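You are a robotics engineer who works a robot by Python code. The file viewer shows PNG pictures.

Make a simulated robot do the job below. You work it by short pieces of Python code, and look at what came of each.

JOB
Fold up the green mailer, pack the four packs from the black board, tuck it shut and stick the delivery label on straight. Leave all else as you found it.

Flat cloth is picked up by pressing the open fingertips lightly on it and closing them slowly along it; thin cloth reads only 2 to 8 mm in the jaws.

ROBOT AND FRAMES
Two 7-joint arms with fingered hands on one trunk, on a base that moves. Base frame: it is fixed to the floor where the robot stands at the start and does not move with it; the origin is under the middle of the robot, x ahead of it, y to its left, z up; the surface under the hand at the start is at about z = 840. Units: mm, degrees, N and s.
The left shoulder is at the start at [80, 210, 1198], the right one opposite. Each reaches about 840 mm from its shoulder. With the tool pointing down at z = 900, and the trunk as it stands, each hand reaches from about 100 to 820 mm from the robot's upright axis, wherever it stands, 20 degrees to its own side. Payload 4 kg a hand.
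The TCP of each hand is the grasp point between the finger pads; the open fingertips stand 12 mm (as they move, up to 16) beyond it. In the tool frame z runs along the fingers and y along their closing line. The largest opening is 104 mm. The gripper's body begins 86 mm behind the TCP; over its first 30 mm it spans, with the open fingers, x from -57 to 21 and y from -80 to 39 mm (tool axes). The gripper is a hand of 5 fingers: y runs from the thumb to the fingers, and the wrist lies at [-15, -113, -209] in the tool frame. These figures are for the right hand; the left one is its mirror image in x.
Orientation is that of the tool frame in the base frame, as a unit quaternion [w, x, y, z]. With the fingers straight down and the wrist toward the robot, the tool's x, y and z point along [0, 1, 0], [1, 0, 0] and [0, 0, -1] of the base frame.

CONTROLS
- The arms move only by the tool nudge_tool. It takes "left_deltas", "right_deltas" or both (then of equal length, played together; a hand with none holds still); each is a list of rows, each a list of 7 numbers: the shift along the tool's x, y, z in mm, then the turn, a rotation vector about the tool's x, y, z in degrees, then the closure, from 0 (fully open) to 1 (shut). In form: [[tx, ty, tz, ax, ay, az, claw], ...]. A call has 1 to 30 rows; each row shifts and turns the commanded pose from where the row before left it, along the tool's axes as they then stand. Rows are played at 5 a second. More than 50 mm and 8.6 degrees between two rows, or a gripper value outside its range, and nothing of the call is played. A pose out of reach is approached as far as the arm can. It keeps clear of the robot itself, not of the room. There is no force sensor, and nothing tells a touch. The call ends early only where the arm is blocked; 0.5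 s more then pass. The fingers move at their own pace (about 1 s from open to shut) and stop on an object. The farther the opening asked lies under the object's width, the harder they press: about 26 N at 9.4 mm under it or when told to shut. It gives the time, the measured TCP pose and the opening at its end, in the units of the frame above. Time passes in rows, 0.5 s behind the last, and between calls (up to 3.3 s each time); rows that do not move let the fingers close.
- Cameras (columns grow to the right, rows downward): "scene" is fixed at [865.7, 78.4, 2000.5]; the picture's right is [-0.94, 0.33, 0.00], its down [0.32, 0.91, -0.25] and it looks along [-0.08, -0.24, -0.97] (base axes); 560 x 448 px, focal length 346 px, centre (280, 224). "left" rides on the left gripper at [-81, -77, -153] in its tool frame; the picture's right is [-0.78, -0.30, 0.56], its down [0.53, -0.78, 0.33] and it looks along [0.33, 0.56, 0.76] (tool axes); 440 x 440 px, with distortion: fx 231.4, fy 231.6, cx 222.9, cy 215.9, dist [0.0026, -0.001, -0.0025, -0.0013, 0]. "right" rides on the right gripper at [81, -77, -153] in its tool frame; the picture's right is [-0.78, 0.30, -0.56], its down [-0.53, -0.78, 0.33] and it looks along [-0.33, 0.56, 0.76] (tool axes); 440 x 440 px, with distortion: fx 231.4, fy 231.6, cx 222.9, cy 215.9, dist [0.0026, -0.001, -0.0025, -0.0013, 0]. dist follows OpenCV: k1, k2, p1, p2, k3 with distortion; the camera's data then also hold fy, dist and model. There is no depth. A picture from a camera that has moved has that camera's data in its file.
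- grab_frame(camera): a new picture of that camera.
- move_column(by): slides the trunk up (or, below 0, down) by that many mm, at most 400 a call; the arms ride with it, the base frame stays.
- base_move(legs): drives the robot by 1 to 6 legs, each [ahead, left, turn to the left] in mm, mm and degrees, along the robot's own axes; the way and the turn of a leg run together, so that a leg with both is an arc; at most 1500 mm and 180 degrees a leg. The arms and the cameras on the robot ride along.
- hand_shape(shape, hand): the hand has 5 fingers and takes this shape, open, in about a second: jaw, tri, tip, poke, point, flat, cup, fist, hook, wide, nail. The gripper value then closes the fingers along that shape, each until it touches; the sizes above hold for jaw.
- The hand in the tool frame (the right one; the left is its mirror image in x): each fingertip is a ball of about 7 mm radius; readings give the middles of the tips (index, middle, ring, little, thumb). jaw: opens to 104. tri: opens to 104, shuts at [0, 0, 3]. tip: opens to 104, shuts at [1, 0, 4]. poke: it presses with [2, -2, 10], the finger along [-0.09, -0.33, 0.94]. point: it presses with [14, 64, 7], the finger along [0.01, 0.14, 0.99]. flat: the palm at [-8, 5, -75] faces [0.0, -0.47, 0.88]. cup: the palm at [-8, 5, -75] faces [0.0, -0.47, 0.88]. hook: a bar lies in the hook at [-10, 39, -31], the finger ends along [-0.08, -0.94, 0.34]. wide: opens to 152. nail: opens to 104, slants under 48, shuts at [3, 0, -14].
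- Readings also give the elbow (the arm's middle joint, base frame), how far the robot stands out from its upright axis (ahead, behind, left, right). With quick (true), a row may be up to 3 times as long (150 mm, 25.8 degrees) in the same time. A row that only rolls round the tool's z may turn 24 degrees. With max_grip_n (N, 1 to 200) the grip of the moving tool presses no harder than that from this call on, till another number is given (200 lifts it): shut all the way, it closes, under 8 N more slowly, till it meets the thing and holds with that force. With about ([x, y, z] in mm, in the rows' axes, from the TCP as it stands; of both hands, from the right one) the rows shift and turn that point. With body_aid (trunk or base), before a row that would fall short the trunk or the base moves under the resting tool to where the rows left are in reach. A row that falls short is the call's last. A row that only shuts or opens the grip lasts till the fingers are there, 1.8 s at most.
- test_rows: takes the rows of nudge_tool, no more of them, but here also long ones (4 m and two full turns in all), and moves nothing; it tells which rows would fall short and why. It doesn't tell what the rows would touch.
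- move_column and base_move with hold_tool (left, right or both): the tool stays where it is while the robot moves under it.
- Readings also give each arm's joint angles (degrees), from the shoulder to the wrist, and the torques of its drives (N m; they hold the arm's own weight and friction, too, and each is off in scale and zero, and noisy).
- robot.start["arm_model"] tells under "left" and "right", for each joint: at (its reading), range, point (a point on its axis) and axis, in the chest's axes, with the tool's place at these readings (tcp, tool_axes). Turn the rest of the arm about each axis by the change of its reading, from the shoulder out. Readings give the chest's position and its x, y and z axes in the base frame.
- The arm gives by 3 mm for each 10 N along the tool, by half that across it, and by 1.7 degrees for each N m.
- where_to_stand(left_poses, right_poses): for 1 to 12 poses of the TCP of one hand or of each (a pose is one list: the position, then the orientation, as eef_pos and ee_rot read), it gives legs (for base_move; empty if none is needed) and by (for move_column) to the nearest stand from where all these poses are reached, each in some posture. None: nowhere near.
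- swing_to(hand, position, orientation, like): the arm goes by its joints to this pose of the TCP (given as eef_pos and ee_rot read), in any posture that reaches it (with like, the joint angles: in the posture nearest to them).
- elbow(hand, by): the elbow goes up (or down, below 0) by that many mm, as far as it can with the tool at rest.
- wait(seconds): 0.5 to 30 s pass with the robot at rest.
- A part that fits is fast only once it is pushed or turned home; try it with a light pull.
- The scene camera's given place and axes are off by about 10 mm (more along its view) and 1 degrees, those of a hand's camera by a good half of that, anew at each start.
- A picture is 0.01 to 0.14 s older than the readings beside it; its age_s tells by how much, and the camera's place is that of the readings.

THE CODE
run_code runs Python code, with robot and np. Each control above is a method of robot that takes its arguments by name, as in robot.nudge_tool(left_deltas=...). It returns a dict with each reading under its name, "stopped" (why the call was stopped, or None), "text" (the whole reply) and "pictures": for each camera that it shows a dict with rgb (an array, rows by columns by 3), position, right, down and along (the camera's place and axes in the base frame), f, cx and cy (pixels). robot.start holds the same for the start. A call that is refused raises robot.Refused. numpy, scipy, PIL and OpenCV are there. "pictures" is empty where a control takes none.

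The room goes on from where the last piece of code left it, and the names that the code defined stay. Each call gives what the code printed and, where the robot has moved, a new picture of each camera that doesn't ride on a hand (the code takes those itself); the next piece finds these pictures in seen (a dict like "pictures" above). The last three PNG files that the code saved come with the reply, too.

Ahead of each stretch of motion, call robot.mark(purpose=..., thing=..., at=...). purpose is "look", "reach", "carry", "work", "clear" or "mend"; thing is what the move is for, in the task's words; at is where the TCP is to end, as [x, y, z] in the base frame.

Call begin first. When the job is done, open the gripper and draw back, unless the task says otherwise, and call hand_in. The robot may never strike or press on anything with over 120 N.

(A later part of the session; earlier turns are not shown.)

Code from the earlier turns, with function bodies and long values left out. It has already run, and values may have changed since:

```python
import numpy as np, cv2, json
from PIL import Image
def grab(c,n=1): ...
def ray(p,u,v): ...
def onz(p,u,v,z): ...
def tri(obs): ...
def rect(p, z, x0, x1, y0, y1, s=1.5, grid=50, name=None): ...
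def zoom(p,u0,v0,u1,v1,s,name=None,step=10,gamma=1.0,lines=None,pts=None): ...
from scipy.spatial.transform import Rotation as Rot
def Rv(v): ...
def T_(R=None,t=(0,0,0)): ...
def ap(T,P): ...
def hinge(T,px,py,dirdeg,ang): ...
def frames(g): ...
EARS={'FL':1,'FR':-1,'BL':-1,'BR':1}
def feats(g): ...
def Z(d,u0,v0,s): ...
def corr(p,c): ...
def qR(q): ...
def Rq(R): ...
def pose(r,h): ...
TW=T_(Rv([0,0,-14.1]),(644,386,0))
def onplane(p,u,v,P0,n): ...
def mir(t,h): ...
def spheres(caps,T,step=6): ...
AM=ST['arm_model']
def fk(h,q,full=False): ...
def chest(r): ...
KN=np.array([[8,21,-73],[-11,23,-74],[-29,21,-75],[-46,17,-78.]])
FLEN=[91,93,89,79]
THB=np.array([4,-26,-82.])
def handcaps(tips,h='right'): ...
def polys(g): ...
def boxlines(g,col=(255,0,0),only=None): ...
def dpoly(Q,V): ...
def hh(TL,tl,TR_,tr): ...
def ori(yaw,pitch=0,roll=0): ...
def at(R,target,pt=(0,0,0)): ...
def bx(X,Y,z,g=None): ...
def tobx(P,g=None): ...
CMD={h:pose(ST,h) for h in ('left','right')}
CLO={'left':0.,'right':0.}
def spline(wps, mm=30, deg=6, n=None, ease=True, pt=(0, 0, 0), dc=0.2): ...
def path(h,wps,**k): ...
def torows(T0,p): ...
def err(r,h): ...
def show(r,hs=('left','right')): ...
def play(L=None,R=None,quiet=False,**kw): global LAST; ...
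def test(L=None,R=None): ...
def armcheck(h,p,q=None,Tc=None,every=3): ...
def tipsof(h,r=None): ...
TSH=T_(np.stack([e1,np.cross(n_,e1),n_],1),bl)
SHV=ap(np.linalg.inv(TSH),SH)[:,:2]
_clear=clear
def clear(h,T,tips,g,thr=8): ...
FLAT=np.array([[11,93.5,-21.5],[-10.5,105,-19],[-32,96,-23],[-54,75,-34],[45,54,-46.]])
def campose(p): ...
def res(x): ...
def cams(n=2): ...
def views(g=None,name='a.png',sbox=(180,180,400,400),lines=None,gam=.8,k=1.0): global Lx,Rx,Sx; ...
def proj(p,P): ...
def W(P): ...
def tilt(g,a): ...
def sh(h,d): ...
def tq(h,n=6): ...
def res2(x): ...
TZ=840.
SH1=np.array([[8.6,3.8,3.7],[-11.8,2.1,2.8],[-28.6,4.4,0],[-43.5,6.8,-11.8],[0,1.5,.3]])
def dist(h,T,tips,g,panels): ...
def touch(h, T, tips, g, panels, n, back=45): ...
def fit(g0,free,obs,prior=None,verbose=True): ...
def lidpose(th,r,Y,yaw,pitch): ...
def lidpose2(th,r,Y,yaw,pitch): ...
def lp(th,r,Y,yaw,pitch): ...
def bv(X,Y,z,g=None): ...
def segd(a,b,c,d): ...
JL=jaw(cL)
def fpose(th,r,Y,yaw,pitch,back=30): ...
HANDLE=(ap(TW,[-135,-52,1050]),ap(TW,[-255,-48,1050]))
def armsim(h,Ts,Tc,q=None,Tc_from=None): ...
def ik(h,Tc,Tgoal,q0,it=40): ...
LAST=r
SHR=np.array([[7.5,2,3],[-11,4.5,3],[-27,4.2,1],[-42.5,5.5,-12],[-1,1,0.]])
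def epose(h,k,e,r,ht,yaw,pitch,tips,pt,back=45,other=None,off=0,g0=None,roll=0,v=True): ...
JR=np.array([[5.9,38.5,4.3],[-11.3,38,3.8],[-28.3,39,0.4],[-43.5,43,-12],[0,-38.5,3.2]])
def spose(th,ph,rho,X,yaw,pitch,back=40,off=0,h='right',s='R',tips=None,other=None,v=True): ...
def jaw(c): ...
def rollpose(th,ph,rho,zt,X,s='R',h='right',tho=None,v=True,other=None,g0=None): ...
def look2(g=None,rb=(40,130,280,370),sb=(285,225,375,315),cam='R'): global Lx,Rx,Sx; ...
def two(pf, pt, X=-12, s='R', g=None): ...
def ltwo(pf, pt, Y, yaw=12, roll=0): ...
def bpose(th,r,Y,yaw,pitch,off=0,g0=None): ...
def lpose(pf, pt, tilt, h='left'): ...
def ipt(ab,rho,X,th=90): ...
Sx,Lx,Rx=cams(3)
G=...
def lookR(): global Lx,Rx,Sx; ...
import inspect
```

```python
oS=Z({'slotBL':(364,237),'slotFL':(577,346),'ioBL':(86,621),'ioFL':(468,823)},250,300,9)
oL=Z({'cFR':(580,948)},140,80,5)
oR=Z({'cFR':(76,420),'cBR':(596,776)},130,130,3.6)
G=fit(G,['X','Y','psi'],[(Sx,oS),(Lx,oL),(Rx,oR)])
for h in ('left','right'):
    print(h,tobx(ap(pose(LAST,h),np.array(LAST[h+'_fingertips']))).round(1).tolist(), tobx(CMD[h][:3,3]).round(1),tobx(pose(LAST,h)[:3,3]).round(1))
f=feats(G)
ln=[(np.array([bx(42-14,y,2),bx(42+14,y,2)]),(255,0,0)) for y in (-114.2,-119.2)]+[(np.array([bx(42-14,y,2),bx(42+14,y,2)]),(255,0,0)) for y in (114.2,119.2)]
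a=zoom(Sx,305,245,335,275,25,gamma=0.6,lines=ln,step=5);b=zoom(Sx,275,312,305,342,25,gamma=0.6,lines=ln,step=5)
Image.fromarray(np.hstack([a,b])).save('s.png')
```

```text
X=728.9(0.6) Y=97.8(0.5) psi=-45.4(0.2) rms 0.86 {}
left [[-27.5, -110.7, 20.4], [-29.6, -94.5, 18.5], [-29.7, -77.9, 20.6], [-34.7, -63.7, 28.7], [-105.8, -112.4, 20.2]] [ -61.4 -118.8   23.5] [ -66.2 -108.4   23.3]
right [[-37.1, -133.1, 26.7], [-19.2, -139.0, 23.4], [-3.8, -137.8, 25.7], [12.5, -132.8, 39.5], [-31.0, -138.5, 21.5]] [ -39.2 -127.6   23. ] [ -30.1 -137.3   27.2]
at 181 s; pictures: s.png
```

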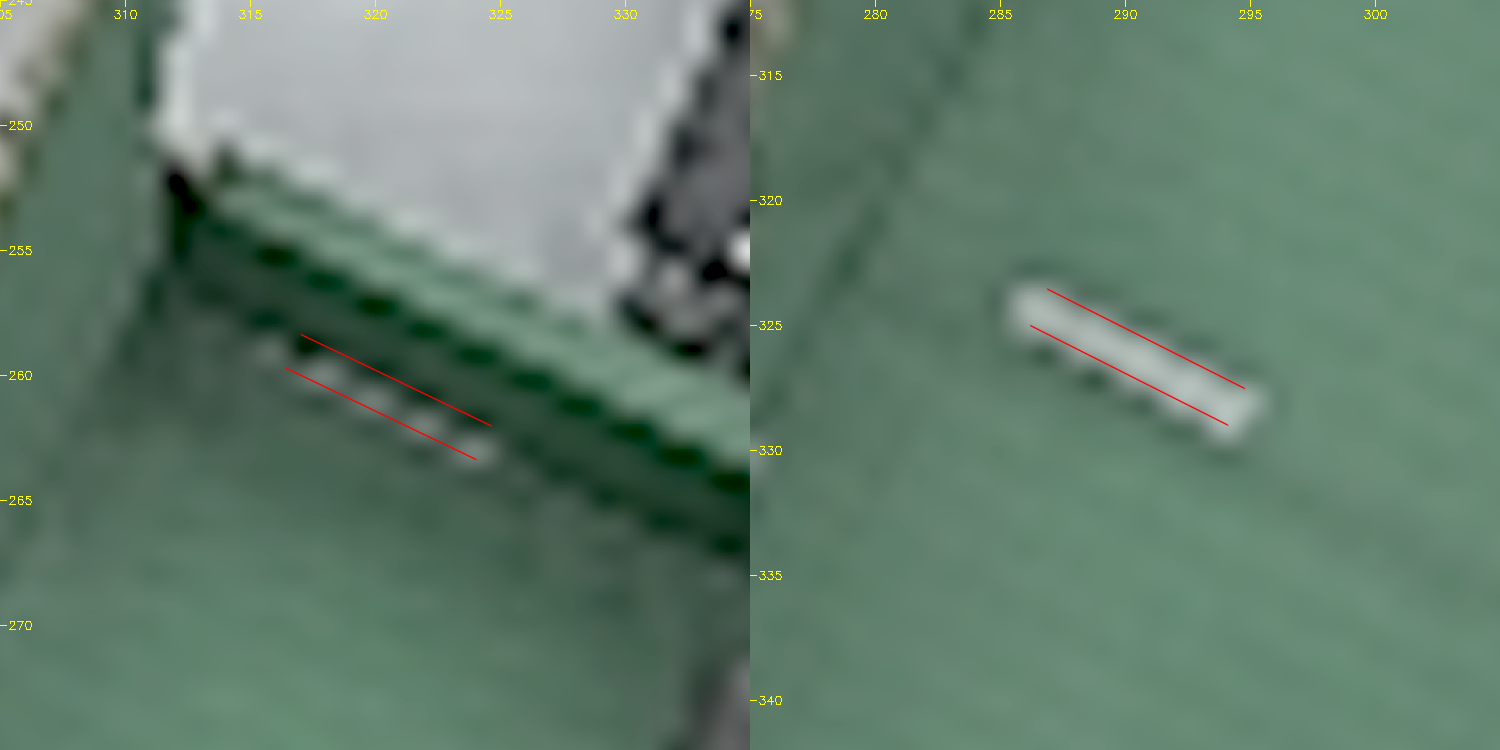

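```python
psi=G['psi']
TL=sh('left',bv(-4,22,0));TR=sh('right',bv(8,-11,2))
robot.mark(purpose='clear',thing='mailer right inner wall',at=TL[:3,3].tolist())
pl=path('left',[sh('left',bv(-4,11,0)),TL],n=6);pr=path('right',[sh('right',bv(7,-9,2)),TR],n=6)
r=play(pl,pr)
for h in ('left','right'):
    print(h,tobx(ap(pose(LAST,h),np.array(LAST[h+'_fingertips']))).round(1).tolist())
Sx,Lx,Rx=cams()
zoom(Sx,295,240,370,300,12,'s.png',gamma=0.6)
zoom(Lx,140,60,300,300,4.5,'a.png',gamma=0.6)
```

```text
left tcp [613.6, 76.9, 864.3] err [-0.4  0.4  0.8] [0.2 0.  0.3] gap 63.3 q [30, 65, -81, 69, 84, -55, -21] elbW [-325. -139. 1069.]
right tcp [607.8, 18.9, 866.5] err [-0.4 -4.   1.5] [ 0.1 -0.3 -0.3] gap 0.0 q [25, 10, -37, 88, -114, 38, 118] elbW [-241. -762.  901.]
left [[-26.4, -100.3, 20.9], [-28.9, -84.1, 19.6], [-28.6, -67.5, 21.7], [-32.6, -53.2, 29.8], [-105.6, -99.7, 21.1]]
right [[-35.8, -137.6, 26.0], [-18.9, -137.8, 25.3], [-2.1, -136.0, 27.7], [13.8, -135.9, 38.8], [-28.4, -142.6, 21.6]]
at 185 s; pictures: scene, s.png, a.png
```

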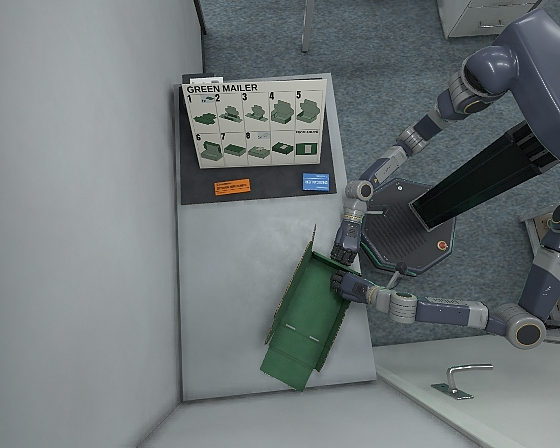

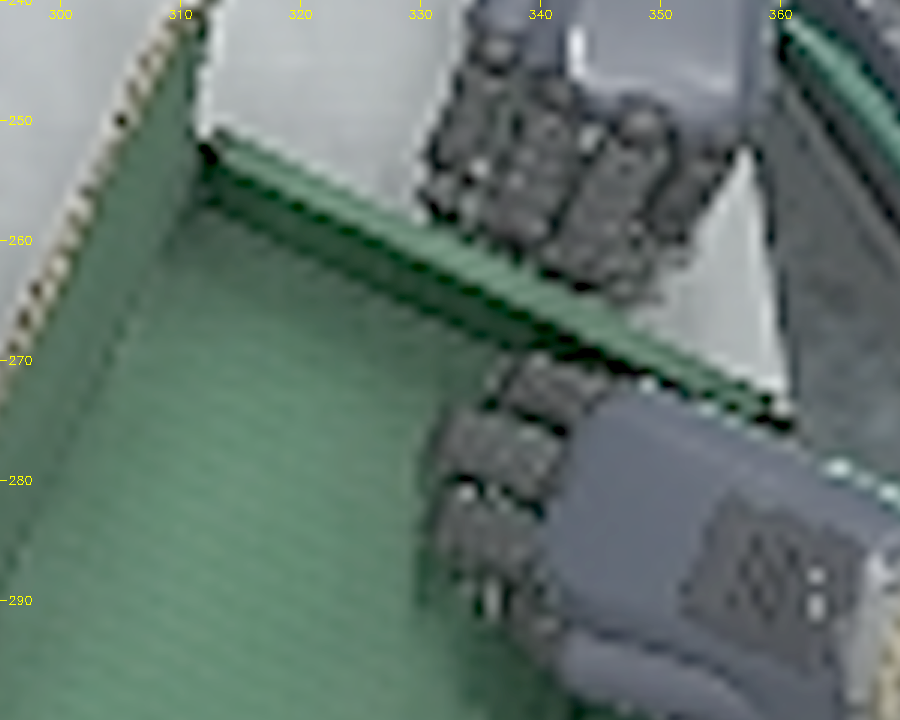

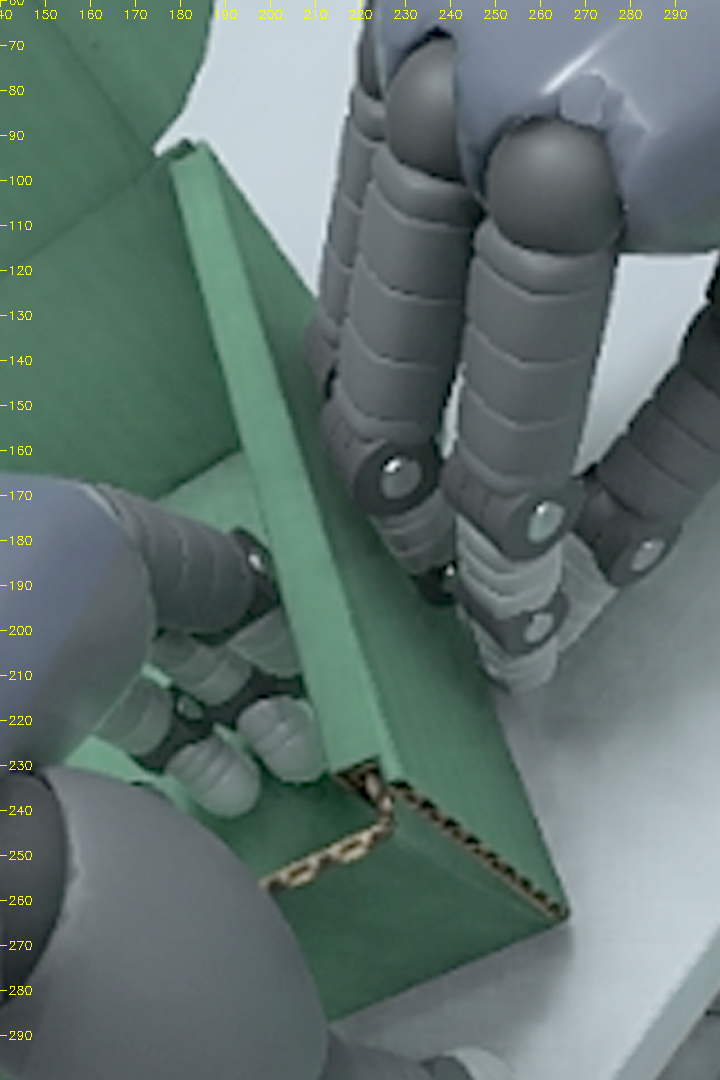

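```python
G.update(R=90,Rg=90,Ri=92)
print(W(bx(0,0,0)), G['psi'])
def boxat(u,v,prel,g=None):
    g=dict(g or G);p=ap(TW,[u,v,0]);g.update(X=p[0],Y=p[1],psi=prel+np.degrees(np.arctan2(TW[1,0],TW[0,0])));return g
def TB(g): return T_(Rv([0,0,g['psi']]),(g['X'],g['Y'],TZ))
Tc=chest(LAST)
TLg=at(ori(G['psi'],0),bx(-84,25,42))
print(clear('left',TLg,jaw(0.4),G,15),clear('left',TLg,jaw(1),G,15))
for (u,v,p) in [(150,-450,45),(145,-460,60),(140,-450,70)]:
    g=boxat(u,v,p)
    Ts=[TLg]+[TB(boxat(153+(u-153)*s,-259+(v+259)*s**0.8,-31+(p+31)*s))@np.linalg.inv(TB(G))@TLg for s in (.25,.5,.75,1)]
    print(u,v,p,armsim('left',Ts,Tc))
    TRg=at(ori(g['psi'],0),bx(-84,-20,42,g))
    print('  R',armsim('right',[sh('right',[0,0,80]),T_(None,[0,0,60])@TRg,TRg],Tc))
```

```text
[ 152.5 -258.8  840. ] -45.447173300261
{} {'F': ('tc', -2.5)}
150 -450 45 ({'e': 0, 'lim': 22, 'hand': 36, 'wall': 80, 'elbz': 9999, 'j': 6}, [-18, 70, -81, 62, 31, -93, 97], array([-188., -313., 1093.]))
  R ({'e': 0, 'lim': 1, 'hand': 480, 'wall': 675, 'elbz': 9999, 'j': 7}, [18, 24, -20, 99, -162, 85, 168], array([-173., -744.,  918.]))
145 -460 60 ({'e': 0, 'lim': 18, 'hand': 37, 'wall': 79, 'elbz': 9999, 'j': 6}, [-31, 73, -78, 44, 34, -97, 107], array([-176., -377., 1106.]))
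  R ({'e': 0, 'lim': 13, 'hand': 482, 'wall': 704, 'elbz': 9999, 'j': 7}, [33, 30, -31, 93, -145, 86, 153], array([-143., -778.,  932.]))
140 -450 70 ({'e': 0, 'lim': 17, 'hand': 37, 'wall': 78, 'elbz': 9999, 'j': 6}, [-37, 75, -76, 32, 36, -98, 111], array([-176., -408., 1116.]))
  R ({'e': 0, 'lim': 22, 'hand': 483, 'wall': 704, 'elbz': 9999, 'j': 6}, [33, 35, -32, 86, -137, 86, 144], array([-121., -781.,  945.]))
at 185 s; pictures: none, as the robot has not moved
```

```python
print(robot.start['right_joint angles'],robot.start['left_joint angles'],robot.start['right_ee_rot'],robot.start['right_eef_pos'])
G2=boxat(142,-455,62)
TRg=at(ori(G2['psi'],0),bx(-84,-20,42,G2))
for q0 in ([20,40,-50,80,40,-70,-30],[20,60,-70,80,60,-60,-10],[10,25,-30,90,30,-80,-30]):
    q,e,p=ik('right',Tc,TRg,q0,100);print(q.round(),round(e,1),W(p[3]).round(),W(p[5]).round())
# press pose
TLg=at(ori(G['psi'],0),bx(-84,25,42))
Tp=at(ori(G['psi']+90,30),bx(5,-117,74+7),SHR[1])
print(tobx(ap(Tp,SHR)).round(),clear('right',Tp,SHR,G,15),hh(TLg,jaw(.4),Tp,SHR))
Tp=at(ori(G['psi']+90,40),bx(5,-117,74+7),SHR[1])
print(tobx(ap(Tp,SHR)).round(),clear('right',Tp,SHR,G,15),hh(TLg,jaw(.4),Tp,SHR))
print(LAST['right_fingertips'])
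```

```text
[3.7, 37.7, -6.6, 106.1, 2.4, -106.4, 4.3] [30.5, 24.4, -8.8, 127.7, 18.1, -115.2, -8.2] [-0.001, 0.707, 0.707, -0.001] [524.0, -184.7, 990.8]
[ 40.  34. -42.  92.  41. -83. -25.] 0.2 [-130. -801.  942.] [  80. -646. 1091.]
[ 55.  49. -71.  92.  56. -69. -12.] 0.0 [ -91. -875.  999.] [  80. -646. 1091.]
[ 24.  29. -20.  92.  32. -88. -32.] 0.0 [-148. -754.  928.] [  80. -646. 1091.]
[[ -14. -119.   80.]
 [   5. -117.   81.]
 [  21. -118.   83.]
 [  36. -124.   94.]
 [  -5. -122.   82.]] {'R': ('f0c', -0.8), 'Rg': ('f0c', -4.1), 'Ri': ('f1c', 1.3), 'FR': ('f0c', 8.4), 'BR': ('f2c', 8.4)} ('f0a', 'f0b', 119)
[[ -14. -119.   79.]
 [   5. -117.   81.]
 [  21. -119.   82.]
 [  36. -126.   93.]
 [  -5. -122.   81.]] {'R': ('f0c', -1.1), 'Rg': ('f0c', -4.4), 'Ri': ('f0c', 1.2), 'FR': ('f0c', 8.1), 'BR': ('f2c', 8.2)} ('f0a', 'f0b', 122)
[[6.1, 3.8, 3.9], [-10.4, 0.5, 2.1], [-27.2, 0.7, -0.9], [-42.8, 5.3, -11.4], [-0.1, -3.9, 3.1]]
at 185 s; pictures: none, as the robot has not moved
```

```python
tR=np.array(LAST['right_fingertips'])
Rp=ori(G['psi']+90,35)
ptm=(tR[0]+tR[1]+tR[2])/3
wR=[at(ori(G['psi']+98,39),bx(-15,-146,50),ptm),at(Rp,bx(-3,-138,90),ptm),at(Rp,bx(0,-117,90),ptm)]
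pr=path('right',wR,mm=22)
pl=path('left',[(TLg,0.55)],n=len(pr))
for T,c in pr[::2]: print(tobx(ap(T,ptm)).round(),clear('right',T,tR,G,6))
for T,c in pl[::2]: print(tobx(T[:3,3]).round(),clear('left',T,jaw(c),G,6))
robot.mark(purpose='reach',thing='mailer: top of right side wall, front wall',at=wR[-1][:3,3].tolist())
r=play(pl,pr)
print(tobx(ap(pose(r,'right'),np.array(r['right_fingertips']))).round(1))
views(G)
```

```text
[ -19. -139.   32.] {'R': ('f2b', 4.6), 'FR': ('f1b', 5.5)}
[ -12. -145.   71.] {}
[  -1. -127.   90.] {}
[-67. -86.  25.] {'F': ('ta', -0.7)}
[-75. -36.  33.] {}
[-82.  14.  40.] {}
left tcp [688.0, 177.5, 881.7] err [ 0.3  2.3 -0.3] [0.  0.3 0.1] gap 47.1 q [25, 72, -74, 46, 92, -60, -46] elbW [-301. -144. 1097.]
right tcp [636.5, 17.3, 932.4] err [ 0.1 -4.3  2. ] [-0.4 -0.1 -0. ] gap 0.0 q [16, 18, -34, 98, -153, 42, 164] elbW [-199. -747.  906.]
[[ -14.2 -115.1   91.4]
 [   2.3 -119.9   91.3]
 [  20.9 -119.9   94.7]
 [  35.3 -124.5  105. ]
 [  -7.6 -122.7   90.3]]
at 190 s; pictures: scene, a.png, s.png
```

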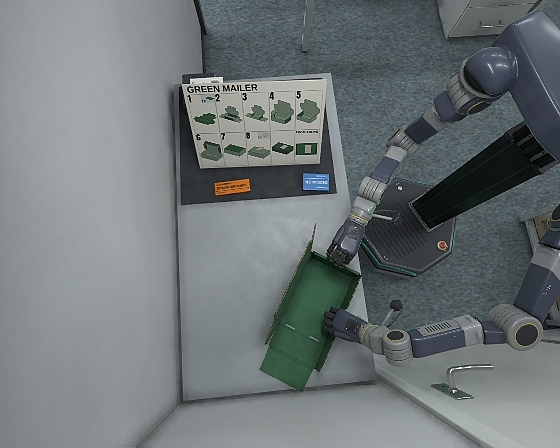

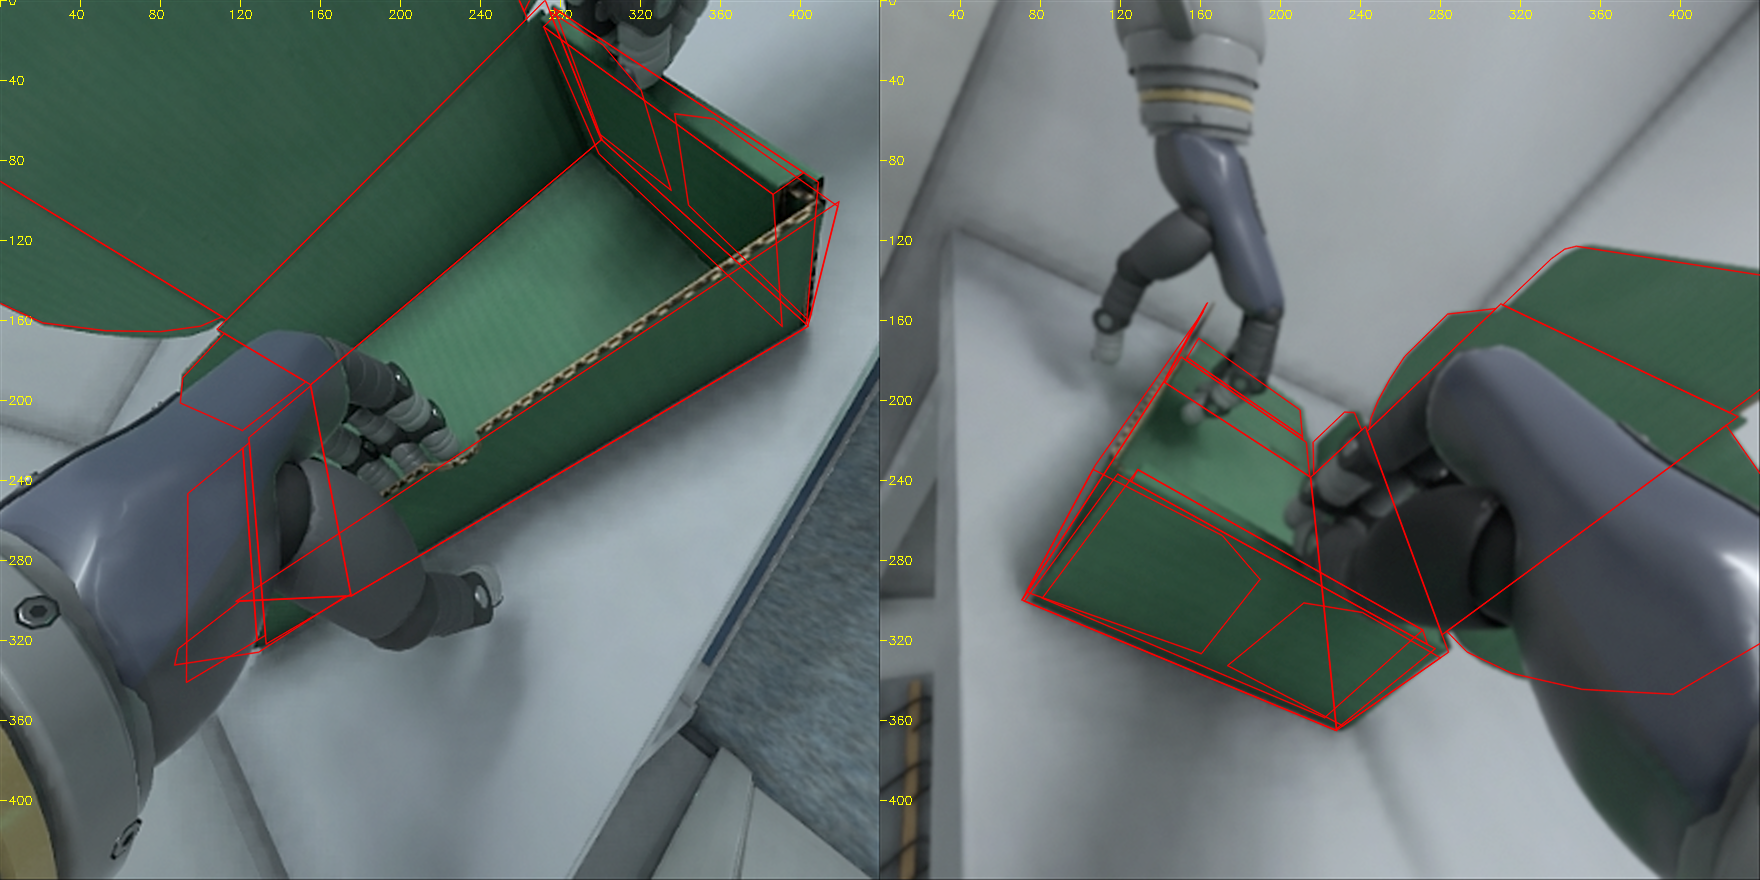

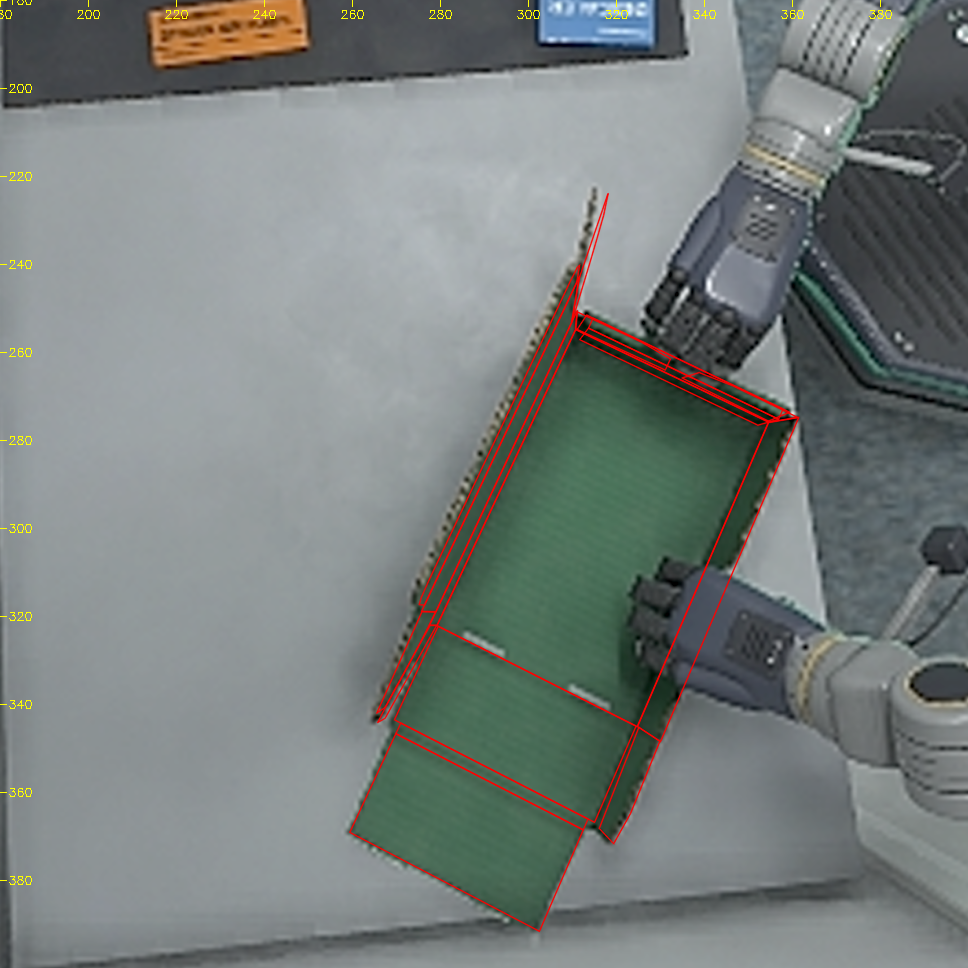

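```python
G.update(F=89.5,B=85)
T0=CMD['right'].copy()
Td=T_(None,bv(0,3,-19))@T0
robot.mark(purpose='work',thing='mailer right side wall: press top home',at=Td[:3,3].tolist())
TLg=sh('left',bv(4.5,0,0))
pr=path('right',[T_(None,bv(0,3,-8))@T0,Td],n=5);pr+=[pr[-1]]
pl=path('left',[(TLg,0.75),(TLg,1.0)],n=5)
r=play(pl,pr,max_grip_n=20)
print(tobx(ap(pose(r,'right'),np.array(r['right_fingertips']))).round(1))
print(tobx(ap(pose(r,'left'),np.array(r['left_fingertips']))).round(1))
Sx,Lx,Rx=cams()
zoom(Lx,240,0,440,200,5,'a.png',gamma=0.6)
```

```text
left tcp [689.8, 171.9, 882.5] err [-1.1 -0.1  0.5] [-0.1  0.2  0.1] gap 6.1 q [24, 72, -74, 44, 92, -60, -46] elbW [-292. -146. 1095.]
right tcp [638.7, 21.3, 923.4] err [ 0.1 -2.4 12. ] [ 0.3 -1.1 -0.1] gap 0.0 q [16, 17, -34, 96, -152, 39, 162] elbW [-204. -748.  905.]
[[ -16.3 -111.7   81.3]
 [   2.5 -115.    83.3]
 [  18.9 -117.4   82.9]
 [  33.3 -123.2   95.4]
 [  -7.3 -115.1   85.1]]
[[-72.   18.1  38. ]
 [-70.9  34.5  38.6]
 [-71.6  52.7  42.2]
 [-71.6  66.3  54.5]
 [-91.9  24.2  40. ]]
at 193 s; pictures: scene, a.png
```

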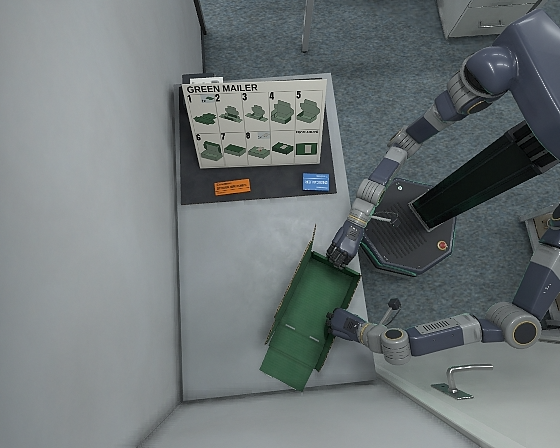

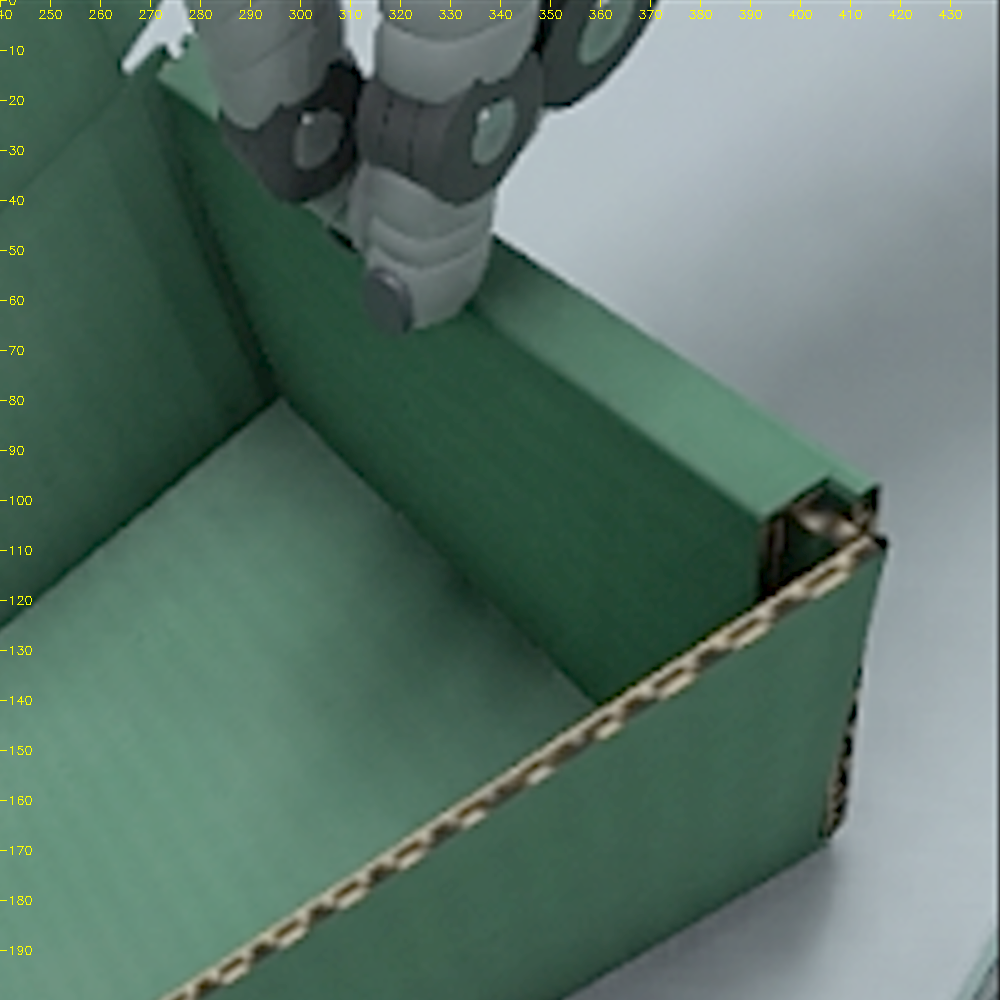

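```python
def WP(u,v,z): 
    p=ap(TW,[u,v,0]);p[2]=z;return p
HW=np.degrees(np.arctan2(TW[1,0],TW[0,0]))
def quat(T):
    q=Rot.from_matrix(T[:3,:3]).as_quat();return [float(q[3]),*map(float,q[:3])]
Tl=T_(None,bv(-10,-45,65))@CMD['right']
q0,e,p=ik('right',Tc,Tl,LAST['right_joint angles'],100);print(q0.round(),e)
Ts=at(ori(HW+60,15),WP(-20,-760,TZ+150))
q1,e,p=ik('right',Tc,Ts,[40,40,-45,95,40,-75,-20],100);print(q1.round(),e,W(p[3]).round())
G2=boxat(142,-455,62)
TLf=TB(G2)@np.linalg.inv(TB(G))@CMD['left']
print('hh final',hh(TLf,jaw(1),Ts,jaw(.5)))
for s in np.linspace(0,1,9):
    T=Tc@fk('right',q0+(q1-q0)*s);print(round(s,2),W(T[:3,3]).round(),clear('right',T,SHR,G,40),hh(CMD['left'],jaw(1),T,SHR))
```

```text
[  17.   15.  -33.  110. -155.   52.  166.] 0.0034154542043540246
[  98.   24.  -37.  124.   80. -113.  -43.] 0.0033827852536883777 [-256. -856.  919.]
hh final ('wr', 'f0a', 86)
0.0 [  51. -386.  976.] {} ('cam', 'f0a', 140)
0.12 [  90. -410. 1101.] {} ('cam', 'f0c', 185)
0.25 [ 146. -513. 1205.] {} ('cam', 'cam', 300)
0.38 [ 197. -661. 1234.] {} ('cam', 'cam', 363)
0.5 [ 224. -787. 1182.] {} ('cam', 'cam', 433)
0.62 [ 214. -841. 1090.] {'sheet': ('f3b', -8.0)} ('cam', 'cam', 476)
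0.75 [ 165. -827. 1016.] {'sheet': ('palm', -19.0)} ('cam', 'cam', 488)
0.88 [  82. -786.  987.] {'sheet': ('f3b', -8.0)} ('cam', 'cam', 508)
1.0 [ -20. -760.  990.] {} ('cam', 'f0a', 486)
at 193 s; pictures: none, as the robot has not moved
```

```python
G1=boxat(165,-420,20)
TL1=TB(G1)@np.linalg.inv(TB(G))@CMD['left']
Tl=T_(None,bv(-8,-30,45))@at(ori(G['psi']+92,45),CMD['right'][:3,3])
q0,e,p=ik('right',Tc,Tl,LAST['right_joint angles'],100);print(q0.round(),e)
res=[]
for u in (-20,20,60):
  for v in (-590,-630):
    for yaw in (45,60,75):
      for pit in (30,45):
        Ts=at(ori(HW+yaw,pit),WP(u,v,TZ+170))
        q1,e,p=ik('right',Tc,Ts,[30,40,-50,105,45,-50,-20],100)
        if e>1: continue
        a=Ts[:3,3];b=Tl[:3,3];dev=0;ds=999;dh=999;zm=9999
        for s in np.linspace(0,1,11):
            T=Tc@fk('right',q0+(q1-q0)*s);dev=max(dev,segd(T[:3,3],T[:3,3]+1e-3,a,b));zm=min(zm,T[2,3])
            P,Rr,N=spheres(handcaps(SHR,'right'),T,10);ds=min(ds,(dpoly(ap(np.linalg.inv(TSH),P),SHV)-Rr).min())
        res.append((u,v,yaw,pit,round(dev),round(ds),round(zm),hh(TL1,jaw(1),Ts,SHR)[2],q1.round().astype(int).tolist()))
for x in sorted(res,key=lambda x:x[4])[:16]: print(x)
```

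```text
[  21.    9.  -34.  103. -138.   35.  145.] 0.00961678949469981
(60, -590, 45, 45, 149, 82, 956, 28, [70, -10, -37, 129, 57, -66, -51])
(60, -630, 45, 45, 160, 33, 956, 65, [76, -7, -33, 128, 65, -73, -54])
(20, -590, 45, 45, 173, 51, 952, 24, [71, -22, -33, 135, 58, -71, -59])
(60, -590, 60, 45, 178, 73, 956, 28, [72, 4, -37, 119, 74, -76, -53])
(60, -590, 45, 30, 186, 128, 956, 25, [63, 9, -41, 131, 41, -77, -23])
(60, -630, 60, 45, 186, 34, 952, 65, [77, 6, -33, 117, 80, -82, -55])
(20, -630, 45, 45, 189, 1, 941, 62, [80, -18, -29, 134, 66, -81, -60])
(60, -630, 45, 30, 194, 81, 956, 62, [71, 9, -38, 130, 51, -81, -30])
(60, -590, 75, 45, 198, 37, 947, 29, [71, 17, -38, 107, 88, -83, -58])
(60, -590, 60, 30, 200, 102, 956, 24, [66, 18, -39, 122, 62, -82, -34])
(20, -590, 45, 30, 201, 110, 956, 19, [67, -1, -43, 138, 39, -81, -28])
(-20, -590, 45, 45, 202, 17, 924, 45, [73, -35, -27, 141, 61, -77, -69])
(60, -630, 60, 30, 204, 71, 956, 61, [72, 19, -36, 120, 68, -87, -38])
(60, -630, 75, 45, 205, 21, 937, 66, [75, 19, -35, 105, 92, -89, -59])
(20, -590, 60, 45, 207, 49, 948, 26, [75, -5, -35, 126, 72, -83, -56])
(20, -630, 45, 30, 211, 56, 956, 58, [75, 0, -37, 138, 50, -87, -34])
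at 193 s; pictures: none, as the robot has not moved
```

```python
SL=mir(SHR,'left');print(SL)
def earplan(g,v=False,other=None):
    FLp=[epose('left','FL',e,58,38,yw,38,SHR,SL[0],g0=g,v=v,other=other) for e,yw in ((0,-42),(30,-52),(60,-65),(90,-78),(115,-86),(136,-92))]
    g2=dict(g,FL=70)
    BLp=[epose('left','BL',e,58,38,yw,38,SHR,SL[0],g0=g2,v=v,other=other) for e,yw in ((0,-100),(30,-96),(60,-88),(90,-78),(115,-70),(136,-66))]
    return FLp,BLp
for (u,v,p) in [(150,-455,45),(145,-460,52),(142,-460,62)]:
    g=boxat(u,v,p);FLp,BLp=earplan(g,v=(p==52))
    Ts=[TB(boxat(153+(u-153)*s,-259+(v+259)*s**0.8,-31+(p+31)*s))@np.linalg.inv(TB(G))@CMD['left'] for s in (.25,.5,.75,1)]
    Tu=at(ori(g['psi']-90,55),bx(-10,265,-15,g));Tv=at(ori(g['psi']-90,35),bx(-10,225,100,g));Tw=at(ori(g['psi']-90,0),bx(-10,117,28,g))
    print(u,v,p,'FL',armsim('left',Ts+FLp,Tc))
    print('    BL',armsim('left',Ts+FLp+BLp[:1],Tc))
    print('    un',armsim('left',Ts+FLp+BLp+[Tu],Tc))
    print('    pinch',armsim('left',Ts+FLp+BLp+[Tu,Tv,Tw],Tc))
```

```text
[[ -7.5   2.    3. ]
 [ 11.    4.5   3. ]
 [ 27.    4.2   1. ]
 [ 42.5   5.5 -12. ]
 [  1.    1.    0. ]]
150 -455 45 FL ({'e': 44, 'lim': 0, 'hand': 51, 'wall': 38, 'elbz': 9999, 'j': 7}, [24, 83, -130, 83, -92, -24, 172], array([-284., -133., 1175.]))
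    BL ({'e': 115, 'lim': 0, 'hand': 51, 'wall': 38, 'elbz': 9999, 'j': 7}, [25, 91, -147, 74, -93, -41, 172], array([-284., -133., 1221.]))
    un ({'e': 113, 'lim': 0, 'hand': 42, 'wall': 38, 'elbz': 9999, 'j': 7}, [46, 73, -147, 77, -114, -59, 172], array([-385.,  -93., 1127.]))
    pinch ({'e': 112, 'lim': 0, 'hand': 41, 'wall': 33, 'elbz': 9999, 'j': 7}, [18, 84, -108, 67, -68, 37, 147], array([-259., -154., 1176.]))
FL 0 f1b -16.7 [ -91. -260.   40.] {'FL': ('f1b', 0.1)} 
FL 30 f1c -11.4 [ -90. -223.   40.] {'FL': ('f1c', 0.1)} 
FL 60 f1c -5.9 [ -68. -194.   40.] {'FL': ('f1c', 0.1)} 
FL 90 f0b -4.2 [ -37. -182.   40.] {'FL': ('f0b', 0.0)} 
FL 115 f0b -3.9 [ -11. -185.   40.] {'FL': ('f0b', 0.0)} 
FL 136 f0b -3.5 [   8. -196.   40.] {'FL': ('f0b', 0.0)} 
BL 0 f0b -4.4 [-68. -59.  39.] {'BL': ('f0b', 0.1)} 
BL 30 f0b -5.0 [-71. -89.  41.] {'BL': ('f0b', 0.0)} 
BL 60 f0b -4.9 [ -58. -117.   44.] {'BL': ('f0b', 0.0)} 
BL 90 f0b -4.2 [ -32. -135.   45.] {'WL': ('f3a', 8.4), 'BL': ('f0b', 0.0)} 
BL 115 f1b -7.1 [  -9. -139.   45.] {'BL': ('f1b', 0.0)} 
BL 136 f2b -14.9 [   6. -139.   45.] {'B': ('f3b', 8.3), 'WL': ('f3b', 9.1), 'BL': ('f2b', 0.0)} 
145 -460 52 FL ({'e': 33, 'lim': 6, 'hand': 50, 'wall': 51, 'elbz': 9999, 'j': 7}, [33, 73, -116, 84, -96, -11, 166], array([-301., -124., 1160.]))
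    BL ({'e': 88, 'lim': 0, 'hand': 50, 'wall': 51, 'elbz': 9999, 'j': 7}, [29, 91, -145, 80, -91, -39, 172], array([-302., -121., 1221.]))
    un ({'e': 86, 'lim': 0, 'hand': 50, 'wall': 37, 'elbz': 9999, 'j': 7}, [51, 70, -147, 82, -115, -57, 172], array([-409.,  -92., 1113.]))
    pinch ({'e': 85, 'lim': 0, 'hand': 50, 'wall': 27, 'elbz': 9999, 'j': 7}, [18, 87, -112, 75, -80, 31, 168], array([-260., -152., 1190.]))
142 -460 62 FL ({'e': 0, 'lim': 5, 'hand': 50, 'wall': 76, 'elbz': 9999, 'j': 6}, [22, 83, -132, 88, -67, -30, 156], array([-274., -141., 1174.]))
    BL ({'e': 51, 'lim': 0, 'hand': 50, 'wall': 43, 'elbz': 9999, 'j': 7}, [38, 87, -137, 87, -93, -32, 172], array([-344.,  -98., 1201.]))
    un ({'e': 48, 'lim': 0, 'hand': 50, 'wall': 39, 'elbz': 9999, 'j': 7}, [60, 63, -147, 87, -120, -53, 172], array([-454.,  -99., 1080.]))
    pinch ({'e': 48, 'lim': 0, 'hand': 50, 'wall': 20, 'elbz': 9999, 'j': 7}, [4, 106, -141, 83, 100, -8, 24], array([-222., -222., 1297.]))
at 193 s; pictures: none, as the robot has not moved
```

```python
def tl(h,Ts,c=1.0):
    r=robot.test_rows(**{h+'_deltas':torows(CMD[h],[(T,c) for T in Ts])});return r['text'][:900]
def dragwps(u,v,p,T0,ss=(.25,.5,.75,1)):
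    return [TB(boxat(152.5+(u-152.5)*s,-259+(v+259)*s**0.8,-31.3+(p+31.3)*s))@np.linalg.inv(TB(G))@T0 for s in ss]
for (u,v,p) in [(145,-460,52),(142,-460,62)]:
    g=boxat(u,v,p);FLp,BLp=earplan(g)
    Ts=dragwps(u,v,p,CMD['left'])
    Tu=at(ori(g['psi']-90,55),bx(-10,265,-15,g));Tv=at(ori(g['psi']-90,35),bx(-10,225,100,g));Tw=at(ori(g['psi']-90,0),bx(-10,117,28,g))
    print(p,tl('left',Ts+FLp+BLp+[Tu,Tv,Tw]))
    Tsb=at(ori(HW+75,35),WP(-10,-680,TZ+110));Th=at(ori(g['psi']+25,10),bx(-15,-15,4,g))
    print(tl('right',[sh('right',bv(-10,-35,45)),Tsb,T_(None,[0,0,110])@Th,Th]))
    print(armsim('right',[sh('right',bv(-10,-35,45)),Tsb],Tc),armsim('right',[sh('right',bv(-10,-35,45)),Tsb,T_(None,[0,0,110])@Th,Th],Tc),hh(Ts[-1],jaw(1),Tsb,SHR),clear('right',Tsb,SHR,g,40))
```

```text
52 left hand would fall short: row 3, 4, 5, 9, 10, 11, 12, 13, 14, 17, 18, 19 (row 3: the arm would meet the other arm; short by 12.0 mm and 3.0 degrees; another posture of the arm reaches the last pose; with body_aid the robot looks for a place from which the rows are in reach)
left fingertips at the last pose, as now bent (base frame): [[593.0, -20.0, 863.0], [606.0, -9.0, 864.0], [620.0, 1.0, 868.0], [631.0, 11.0, 880.0], [585.0, 0.0, 865.0]]
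every row is in reach
right fingertips at the last pose, as now bent (base frame): [[666.0, -112.0, 841.0], [681.0, -122.0, 843.0], [695.0, -132.0, 844.0], [708.0, -139.0, 857.0], [672.0, -116.0, 846.0]]
({'e': 0, 'lim': 2, 'hand': 456, 'wall': 688, 'elbz': 9999, 'j': 6}, [56, 6, 2, 112, -99, 113, 113], array([-269., -756.,  899.])) ({'e': 0, 'lim': 3, 'hand': 456, 'wall': 686, 'elbz': 9999, 'j': 6}, [24, 33, -23, 73, -130, 74, 127], array([-129., -754.,  938.])) ('cam', 'f3a', 72) {}
62 left hand would fall short: row 3, 4, 5, 6, 11, 12, 17, 19 (row 3: the arm would meet the other arm; short by 27.0 mm and 8.0 degrees; another posture of the arm reaches the last pose; with body_aid the robot looks for a place from which the rows are in reach)
left fingertips at the last pose, as now bent (base frame): [[578.0, -34.0, 863.0], [590.0, -21.0, 864.0], [601.0, -8.0, 868.0], [610.0, 3.0, 880.0], [567.0, -16.0, 865.0]]
every row is in reach
right fingertips at the last pose, as now bent (base frame): [[665.0, -112.0, 841.0], [682.0, -120.0, 843.0], [697.0, -127.0, 844.0], [712.0, -131.0, 857.0], [673.0, -115.0, 846.0]]
({'e': 0, 'lim': 2, 'hand': 456, 'wall': 688, 'elbz': 9999, 'j': 6}, [56, 6, 2, 112, -99, 113, 113], array([-269., -756.,  899.])) ({'e': 0, 'lim': 3, 'hand': 456, 'wall': 686, 'elbz': 9999, 'j': 6}, [23, 38, -23, 66, -124, 79, 117], array([-108., -751.,  952.])) ('wr', 'f1a', 60) {}
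at 193 s; pictures: scene
```

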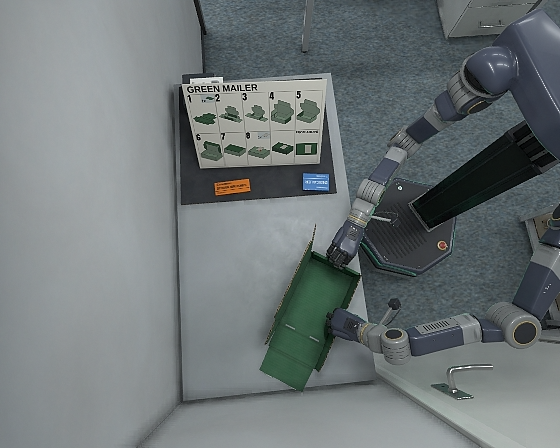

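```python
Tl=T_(None,bv(-5,-25,40))@at(ori(G['psi']+90,45),CMD['right'][:3,3])
q0,e,p=ik('right',Tc,Tl,LAST['right_joint angles'],100);print(q0.round(),e,W(Tl[:3,3]).round())
res=[]
for u in (120,170,220):
  for v in (-520,-570):
    for yaw in (30,45,60):
      for pit in (35,50):
        Ts=at(ori(HW+yaw,pit),WP(u,v,TZ+170))
        q1,e,p=ik('right',Tc,Ts,[25,20,-40,95,30,-45,-25],100)
        if e>1: continue
        a=Ts[:3,3];b=Tl[:3,3];dev=0;ds=999;dh=999;zm=9999;cl={}
        for s in np.linspace(0,1,11):
            T=Tc@fk('right',q0+(q1-q0)*s);dev=max(dev,segd(T[:3,3],T[:3,3]+1e-3,a,b));zm=min(zm,T[2,3])
            P,Rr,N=spheres(handcaps(SHR,'right'),T,10);ds=min(ds,(dpoly(ap(np.linalg.inv(TSH),P),SHV)-Rr).min())
            if s>0.05:
                for k,x in _clear('right',T,SHR,G,60).items(): cl[k]=min(cl.get(k,99),round(x[1]))
        res.append((u,v,yaw,pit,round(dev),round(ds),round(zm),q1.round().astype(int).tolist(),cl))
for x in sorted(res,key=lambda x:x[4])[:14]: print(x)
```

```text
[  20.    9.  -34.  102. -142.   32.  149.] 0.0021974089337259534 [  66. -371.  951.]
(220, -520, 60, 50, 88, 64, 951, [42, 31, -28, 84, 82, -51, -60], {'lid': 18, 'WR': 3, 'tuck': 26})
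(220, -570, 60, 50, 95, 21, 950, [47, 30, -25, 84, 86, -59, -63], {'lid': 18, 'tuck': 26, 'WR': -4})
(170, -520, 60, 50, 97, 64, 951, [45, 22, -28, 96, 77, -54, -56], {'lid': 27, 'WR': 12, 'tuck': 32})
(220, -520, 45, 50, 99, 93, 951, [40, 23, -30, 95, 59, -37, -41], {'lid': 28, 'WR': 20, 'tuck': 29})
(170, -520, 45, 50, 101, 108, 951, [42, 13, -30, 106, 53, -40, -40], {'lid': 42, 'WR': 26, 'tuck': 43})
(120, -520, 45, 50, 102, 137, 951, [43, 3, -30, 115, 50, -43, -41], {'lid': 52, 'WR': 32, 'tuck': 56})
(220, -570, 45, 50, 103, 51, 951, [46, 21, -26, 96, 67, -45, -49], {'lid': 28, 'WR': 9, 'tuck': 34})
(170, -570, 45, 50, 107, 71, 951, [48, 12, -26, 107, 63, -48, -48], {'lid': 37, 'WR': 17, 'tuck': 42})
(220, -520, 60, 35, 107, 109, 951, [39, 39, -28, 85, 65, -62, -41], {'lid': 14, 'tuck': 18, 'WR': 7})
(120, -520, 30, 50, 108, 182, 951, [34, -2, -34, 119, 8, -31, -8], {'WR': 49})
(220, -520, 30, 50, 109, 141, 951, [33, 17, -30, 101, 16, -29, -6], {'lid': 33, 'WR': 26, 'tuck': 36})
(170, -520, 30, 50, 110, 161, 951, [34, 8, -32, 111, 12, -31, -6], {'WR': 39, 'lid': 47, 'tuck': 50})
(170, -570, 60, 50, 110, 22, 951, [50, 21, -24, 96, 81, -62, -60], {'lid': 28, 'tuck': 32, 'WR': 6})
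(220, -570, 30, 50, 111, 101, 951, [41, 15, -28, 104, 34, -32, -23], {'lid': 37, 'WR': 24, 'tuck': 40})
at 193 s; pictures: none, as the robot has not moved
```

```python
Tl=at(ori(HW+50,48),WP(70,-440,TZ+135))
q0,e,p=ik('right',Tc,Tl,LAST['right_joint angles'],100);print(q0.round(),e,W(Tl[:3,3]).round())
print(tl('right',[sh('right',[0,0,25]),Tl]))
res=[]
for u in (130,170,210):
  for v in (-570,-610):
    for yaw in (20,30,40):
      for pit in (30,40,50):
        Ts=at(ori(HW+yaw,pit),WP(u,v,TZ+170))
        q1,e,p=ik('right',Tc,Ts,[25,20,-40,95,30,-45,-25],100)
        if e>1: continue
        a=Ts[:3,3];b=Tl[:3,3];dev=0;ds=999;dh=999;zm=9999;cl={}
        for s in np.linspace(0,1,11):
            T=Tc@fk('right',q0+(q1-q0)*s);dev=max(dev,segd(T[:3,3],T[:3,3]+1e-3,a,b));zm=min(zm,T[2,3])
            P,Rr,N=spheres(handcaps(SHR,'right'),T,10);ds=min(ds,(dpoly(ap(np.linalg.inv(TSH),P),SHV)-Rr).min())
            if s>0.05:
                for k,x in _clear('right',T,SHR,G,80).items(): cl[k]=min(cl.get(k,99),round(x[1]))
        res.append((u,v,yaw,pit,round(dev),round(ds),round(zm),q1.round().astype(int).tolist(),cl))
for x in sorted(res,key=lambda x:x[4])[:14]: print(x)
g=boxat(145,-460,52);Ts_=dragwps(145,-460,52,CMD['left'])
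for u,v,z,yaw,pit in [(250,-660,130,20,25),(270,-660,150,20,30),(270,-670,120,15,20),(300,-660,130,20,25)]:
    Tsb=at(ori(HW+yaw,pit),WP(u,v,TZ+z));q,e,p=ik('right',Tc,Tsb,[41,15,-28,104,34,-32,-23],100)
    P,Rr,N=spheres(handcaps(jaw(1),'left'),Ts_[-1],10)
    print(hh(Ts_[-1],jaw(1),Tsb,SHR),clear('right',Tsb,SHR,g,60),q.round(),round(e),W(p[3]).round(),W(p[5]).round(),'forearm-left',round(min(segd(a,a+1e-3,p[3],p[5])-r_-50 for a,r_ in zip(P,Rr))))
```

```text
[  26.   -1.  -30.  113. -142.   33.  145.] 0.2906331839663971 [  70. -440.  975.]
every row is in reach
right fingertips at the last pose, as now bent (base frame): [[605.0, -51.0, 975.0], [613.0, -68.0, 976.0], [621.0, -83.0, 975.0], [623.0, -100.0, 985.0], [607.0, -60.0, 979.0]]
(210, -570, 40, 50, 104, 69, 975, [45, 17, -27, 101, 57, -41, -42], {'lid': 78, 'WR': 30})
(210, -610, 40, 50, 104, 38, 975, [50, 16, -24, 101, 64, -46, -49], {'lid': 79, 'WR': 27})
(130, -570, 40, 50, 105, 108, 975, [47, 1, -26, 117, 53, -46, -45], {'WR': 36})
(170, -570, 40, 50, 105, 90, 975, [47, 9, -27, 110, 55, -43, -43], {'WR': 33})
(170, -610, 40, 50, 107, 61, 975, [51, 9, -23, 110, 62, -50, -49], {'WR': 29})
(130, -570, 30, 50, 109, 138, 975, [42, -4, -29, 121, 31, -35, -29], {'WR': 40})
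(130, -610, 30, 50, 109, 105, 975, [48, -5, -24, 122, 45, -41, -41], {'WR': 38})
(130, -610, 40, 50, 110, 79, 975, [52, 1, -22, 117, 62, -53, -51], {'WR': 32})
(170, -610, 30, 50, 110, 91, 975, [48, 4, -25, 115, 44, -40, -37], {'WR': 35})
(130, -570, 20, 50, 111, 169, 975, [37, -6, -33, 122, -5, -30, 1], {'WR': 42})
(210, -610, 30, 50, 111, 74, 975, [47, 12, -26, 107, 45, -37, -34], {'WR': 32})
(170, -570, 30, 50, 112, 122, 975, [42, 5, -29, 114, 31, -34, -25], {'WR': 36})
(210, -570, 20, 50, 112, 137, 975, [35, 11, -29, 108, 0, -31, 6], {'WR': 32, 'lid': 78})
(210, -570, 30, 50, 112, 105, 975, [41, 13, -29, 106, 33, -33, -23], {'WR': 33, 'lid': 78})
('cam', 'cam', -4) {} [ 42.  29. -24.  98.  21. -62.  -7.] 0 [-156. -795.  928.] [  75. -740. 1112.] forearm-left 60
('cam', 'cam', 2) {} [ 42.  31. -23.  96.  23. -57.  -8.] 0 [-148. -797.  932.] [  84. -744. 1114.] forearm-left 63
('cam', 'cam', 4) {} [ 40.  34. -23.  92.  16. -66.  -1.] 0 [-132. -796.  940.] [ 102. -731. 1118.] forearm-left 52
('cam', 'cam', 13) {} [ 41.  37. -24.  86.  24. -58.  -8.] 0 [-120. -800.  948.] [ 125. -740. 1112.] forearm-left 57
at 193 s; pictures: scene
```

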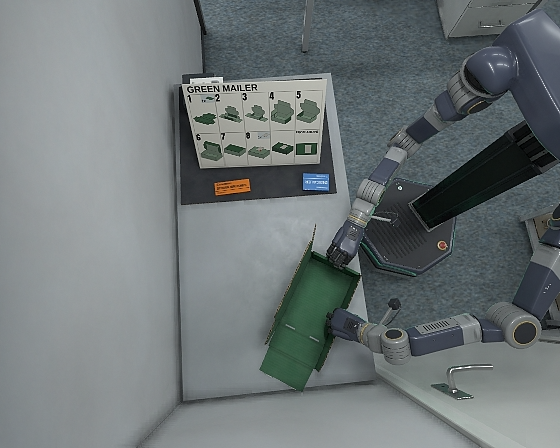

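```python
Tl=at(ori(HW+48,50),WP(50,-470,TZ+140))
q0,e,p=ik('right',Tc,Tl,LAST['right_joint angles'],100);print(q0.round(),e)
Ts=at(ori(HW+24,45),WP(150,-620,TZ+220))
q1,e,p=ik('right',Tc,Ts,[42,5,-29,114,25,-34,-20],100);print(q1.round(),e)
ok=True
for s in np.linspace(0,1,11):
    T=Tc@fk('right',q0+(q1-q0)*s);c=clear('right',T,SHR,G,80);P,Rr,N=spheres(handcaps(SHR,'right'),T,10);ds=(dpoly(ap(np.linalg.inv(TSH),P),SHV)-Rr).min()
    print(W(T[:3,3]).round(),c,round(ds));ok&=all(v[1]>45 for v in c.values()) and ds>70
if ok:
    robot.mark(purpose='clear',thing='mailer right side wall',at=Ts[:3,3].tolist())
    r=play(None,path('right',[sh('right',bv(0,-4,28)),Tl],mm=32))
    r=robot.swing_to(hand='right',position=Ts[:3,3].tolist(),orientation=quat(Ts),like=q1.tolist());LAST=r;print(r['stopped']);CMD['right']=Ts.copy();show(r)
```

```text
[  27.  -10.  -26.  119. -135.   34.  133.] 0.006580890313357046
[ 44.  10. -26. 126.  21. -54. -10.] 0.03075064129392737
[  50. -470.  980.] {'WR': ('f2c', 70.9)} 194
[  74. -484. 1044.] {'WR': ('f2c', 61.3)} 189
[  97. -516. 1098.] {} 183
[ 119. -558. 1136.] {} 175
[ 139. -602. 1154.] {} 164
[ 157. -641. 1154.] {} 153
[ 170. -667. 1140.] {} 143
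[ 179. -676. 1117.] {} 135
[ 179. -669. 1093.] {} 132
[ 170. -649. 1073.] {} 133
[ 150. -620. 1060.] {} 138
right tcp [578.1, -84.0, 981.8] err [ 0.1 -2.   1.8] [ 0.  -0.3 -0.1] gap 0.0 q [28, -11, -25, 120, -134, 34, 133] elbW [-354. -758.  907.]
None
left tcp [689.8, 173.6, 881.8] err [-1.1  1.6 -0.2] [0.1 0.1 0. ] gap 0.0 q [24, 72, -74, 44, 92, -60, -46] elbW [-295. -145. 1097.]
right tcp [638.9, -252.9, 1059.2] err [ 0.5 -1.  -0.8] [-0.1  0.1  0.1] gap 0.0 q [40, 10, -22, 127, 21, -55, -11] elbW [-244. -770.  900.]
at 200 s; pictures: scene
```

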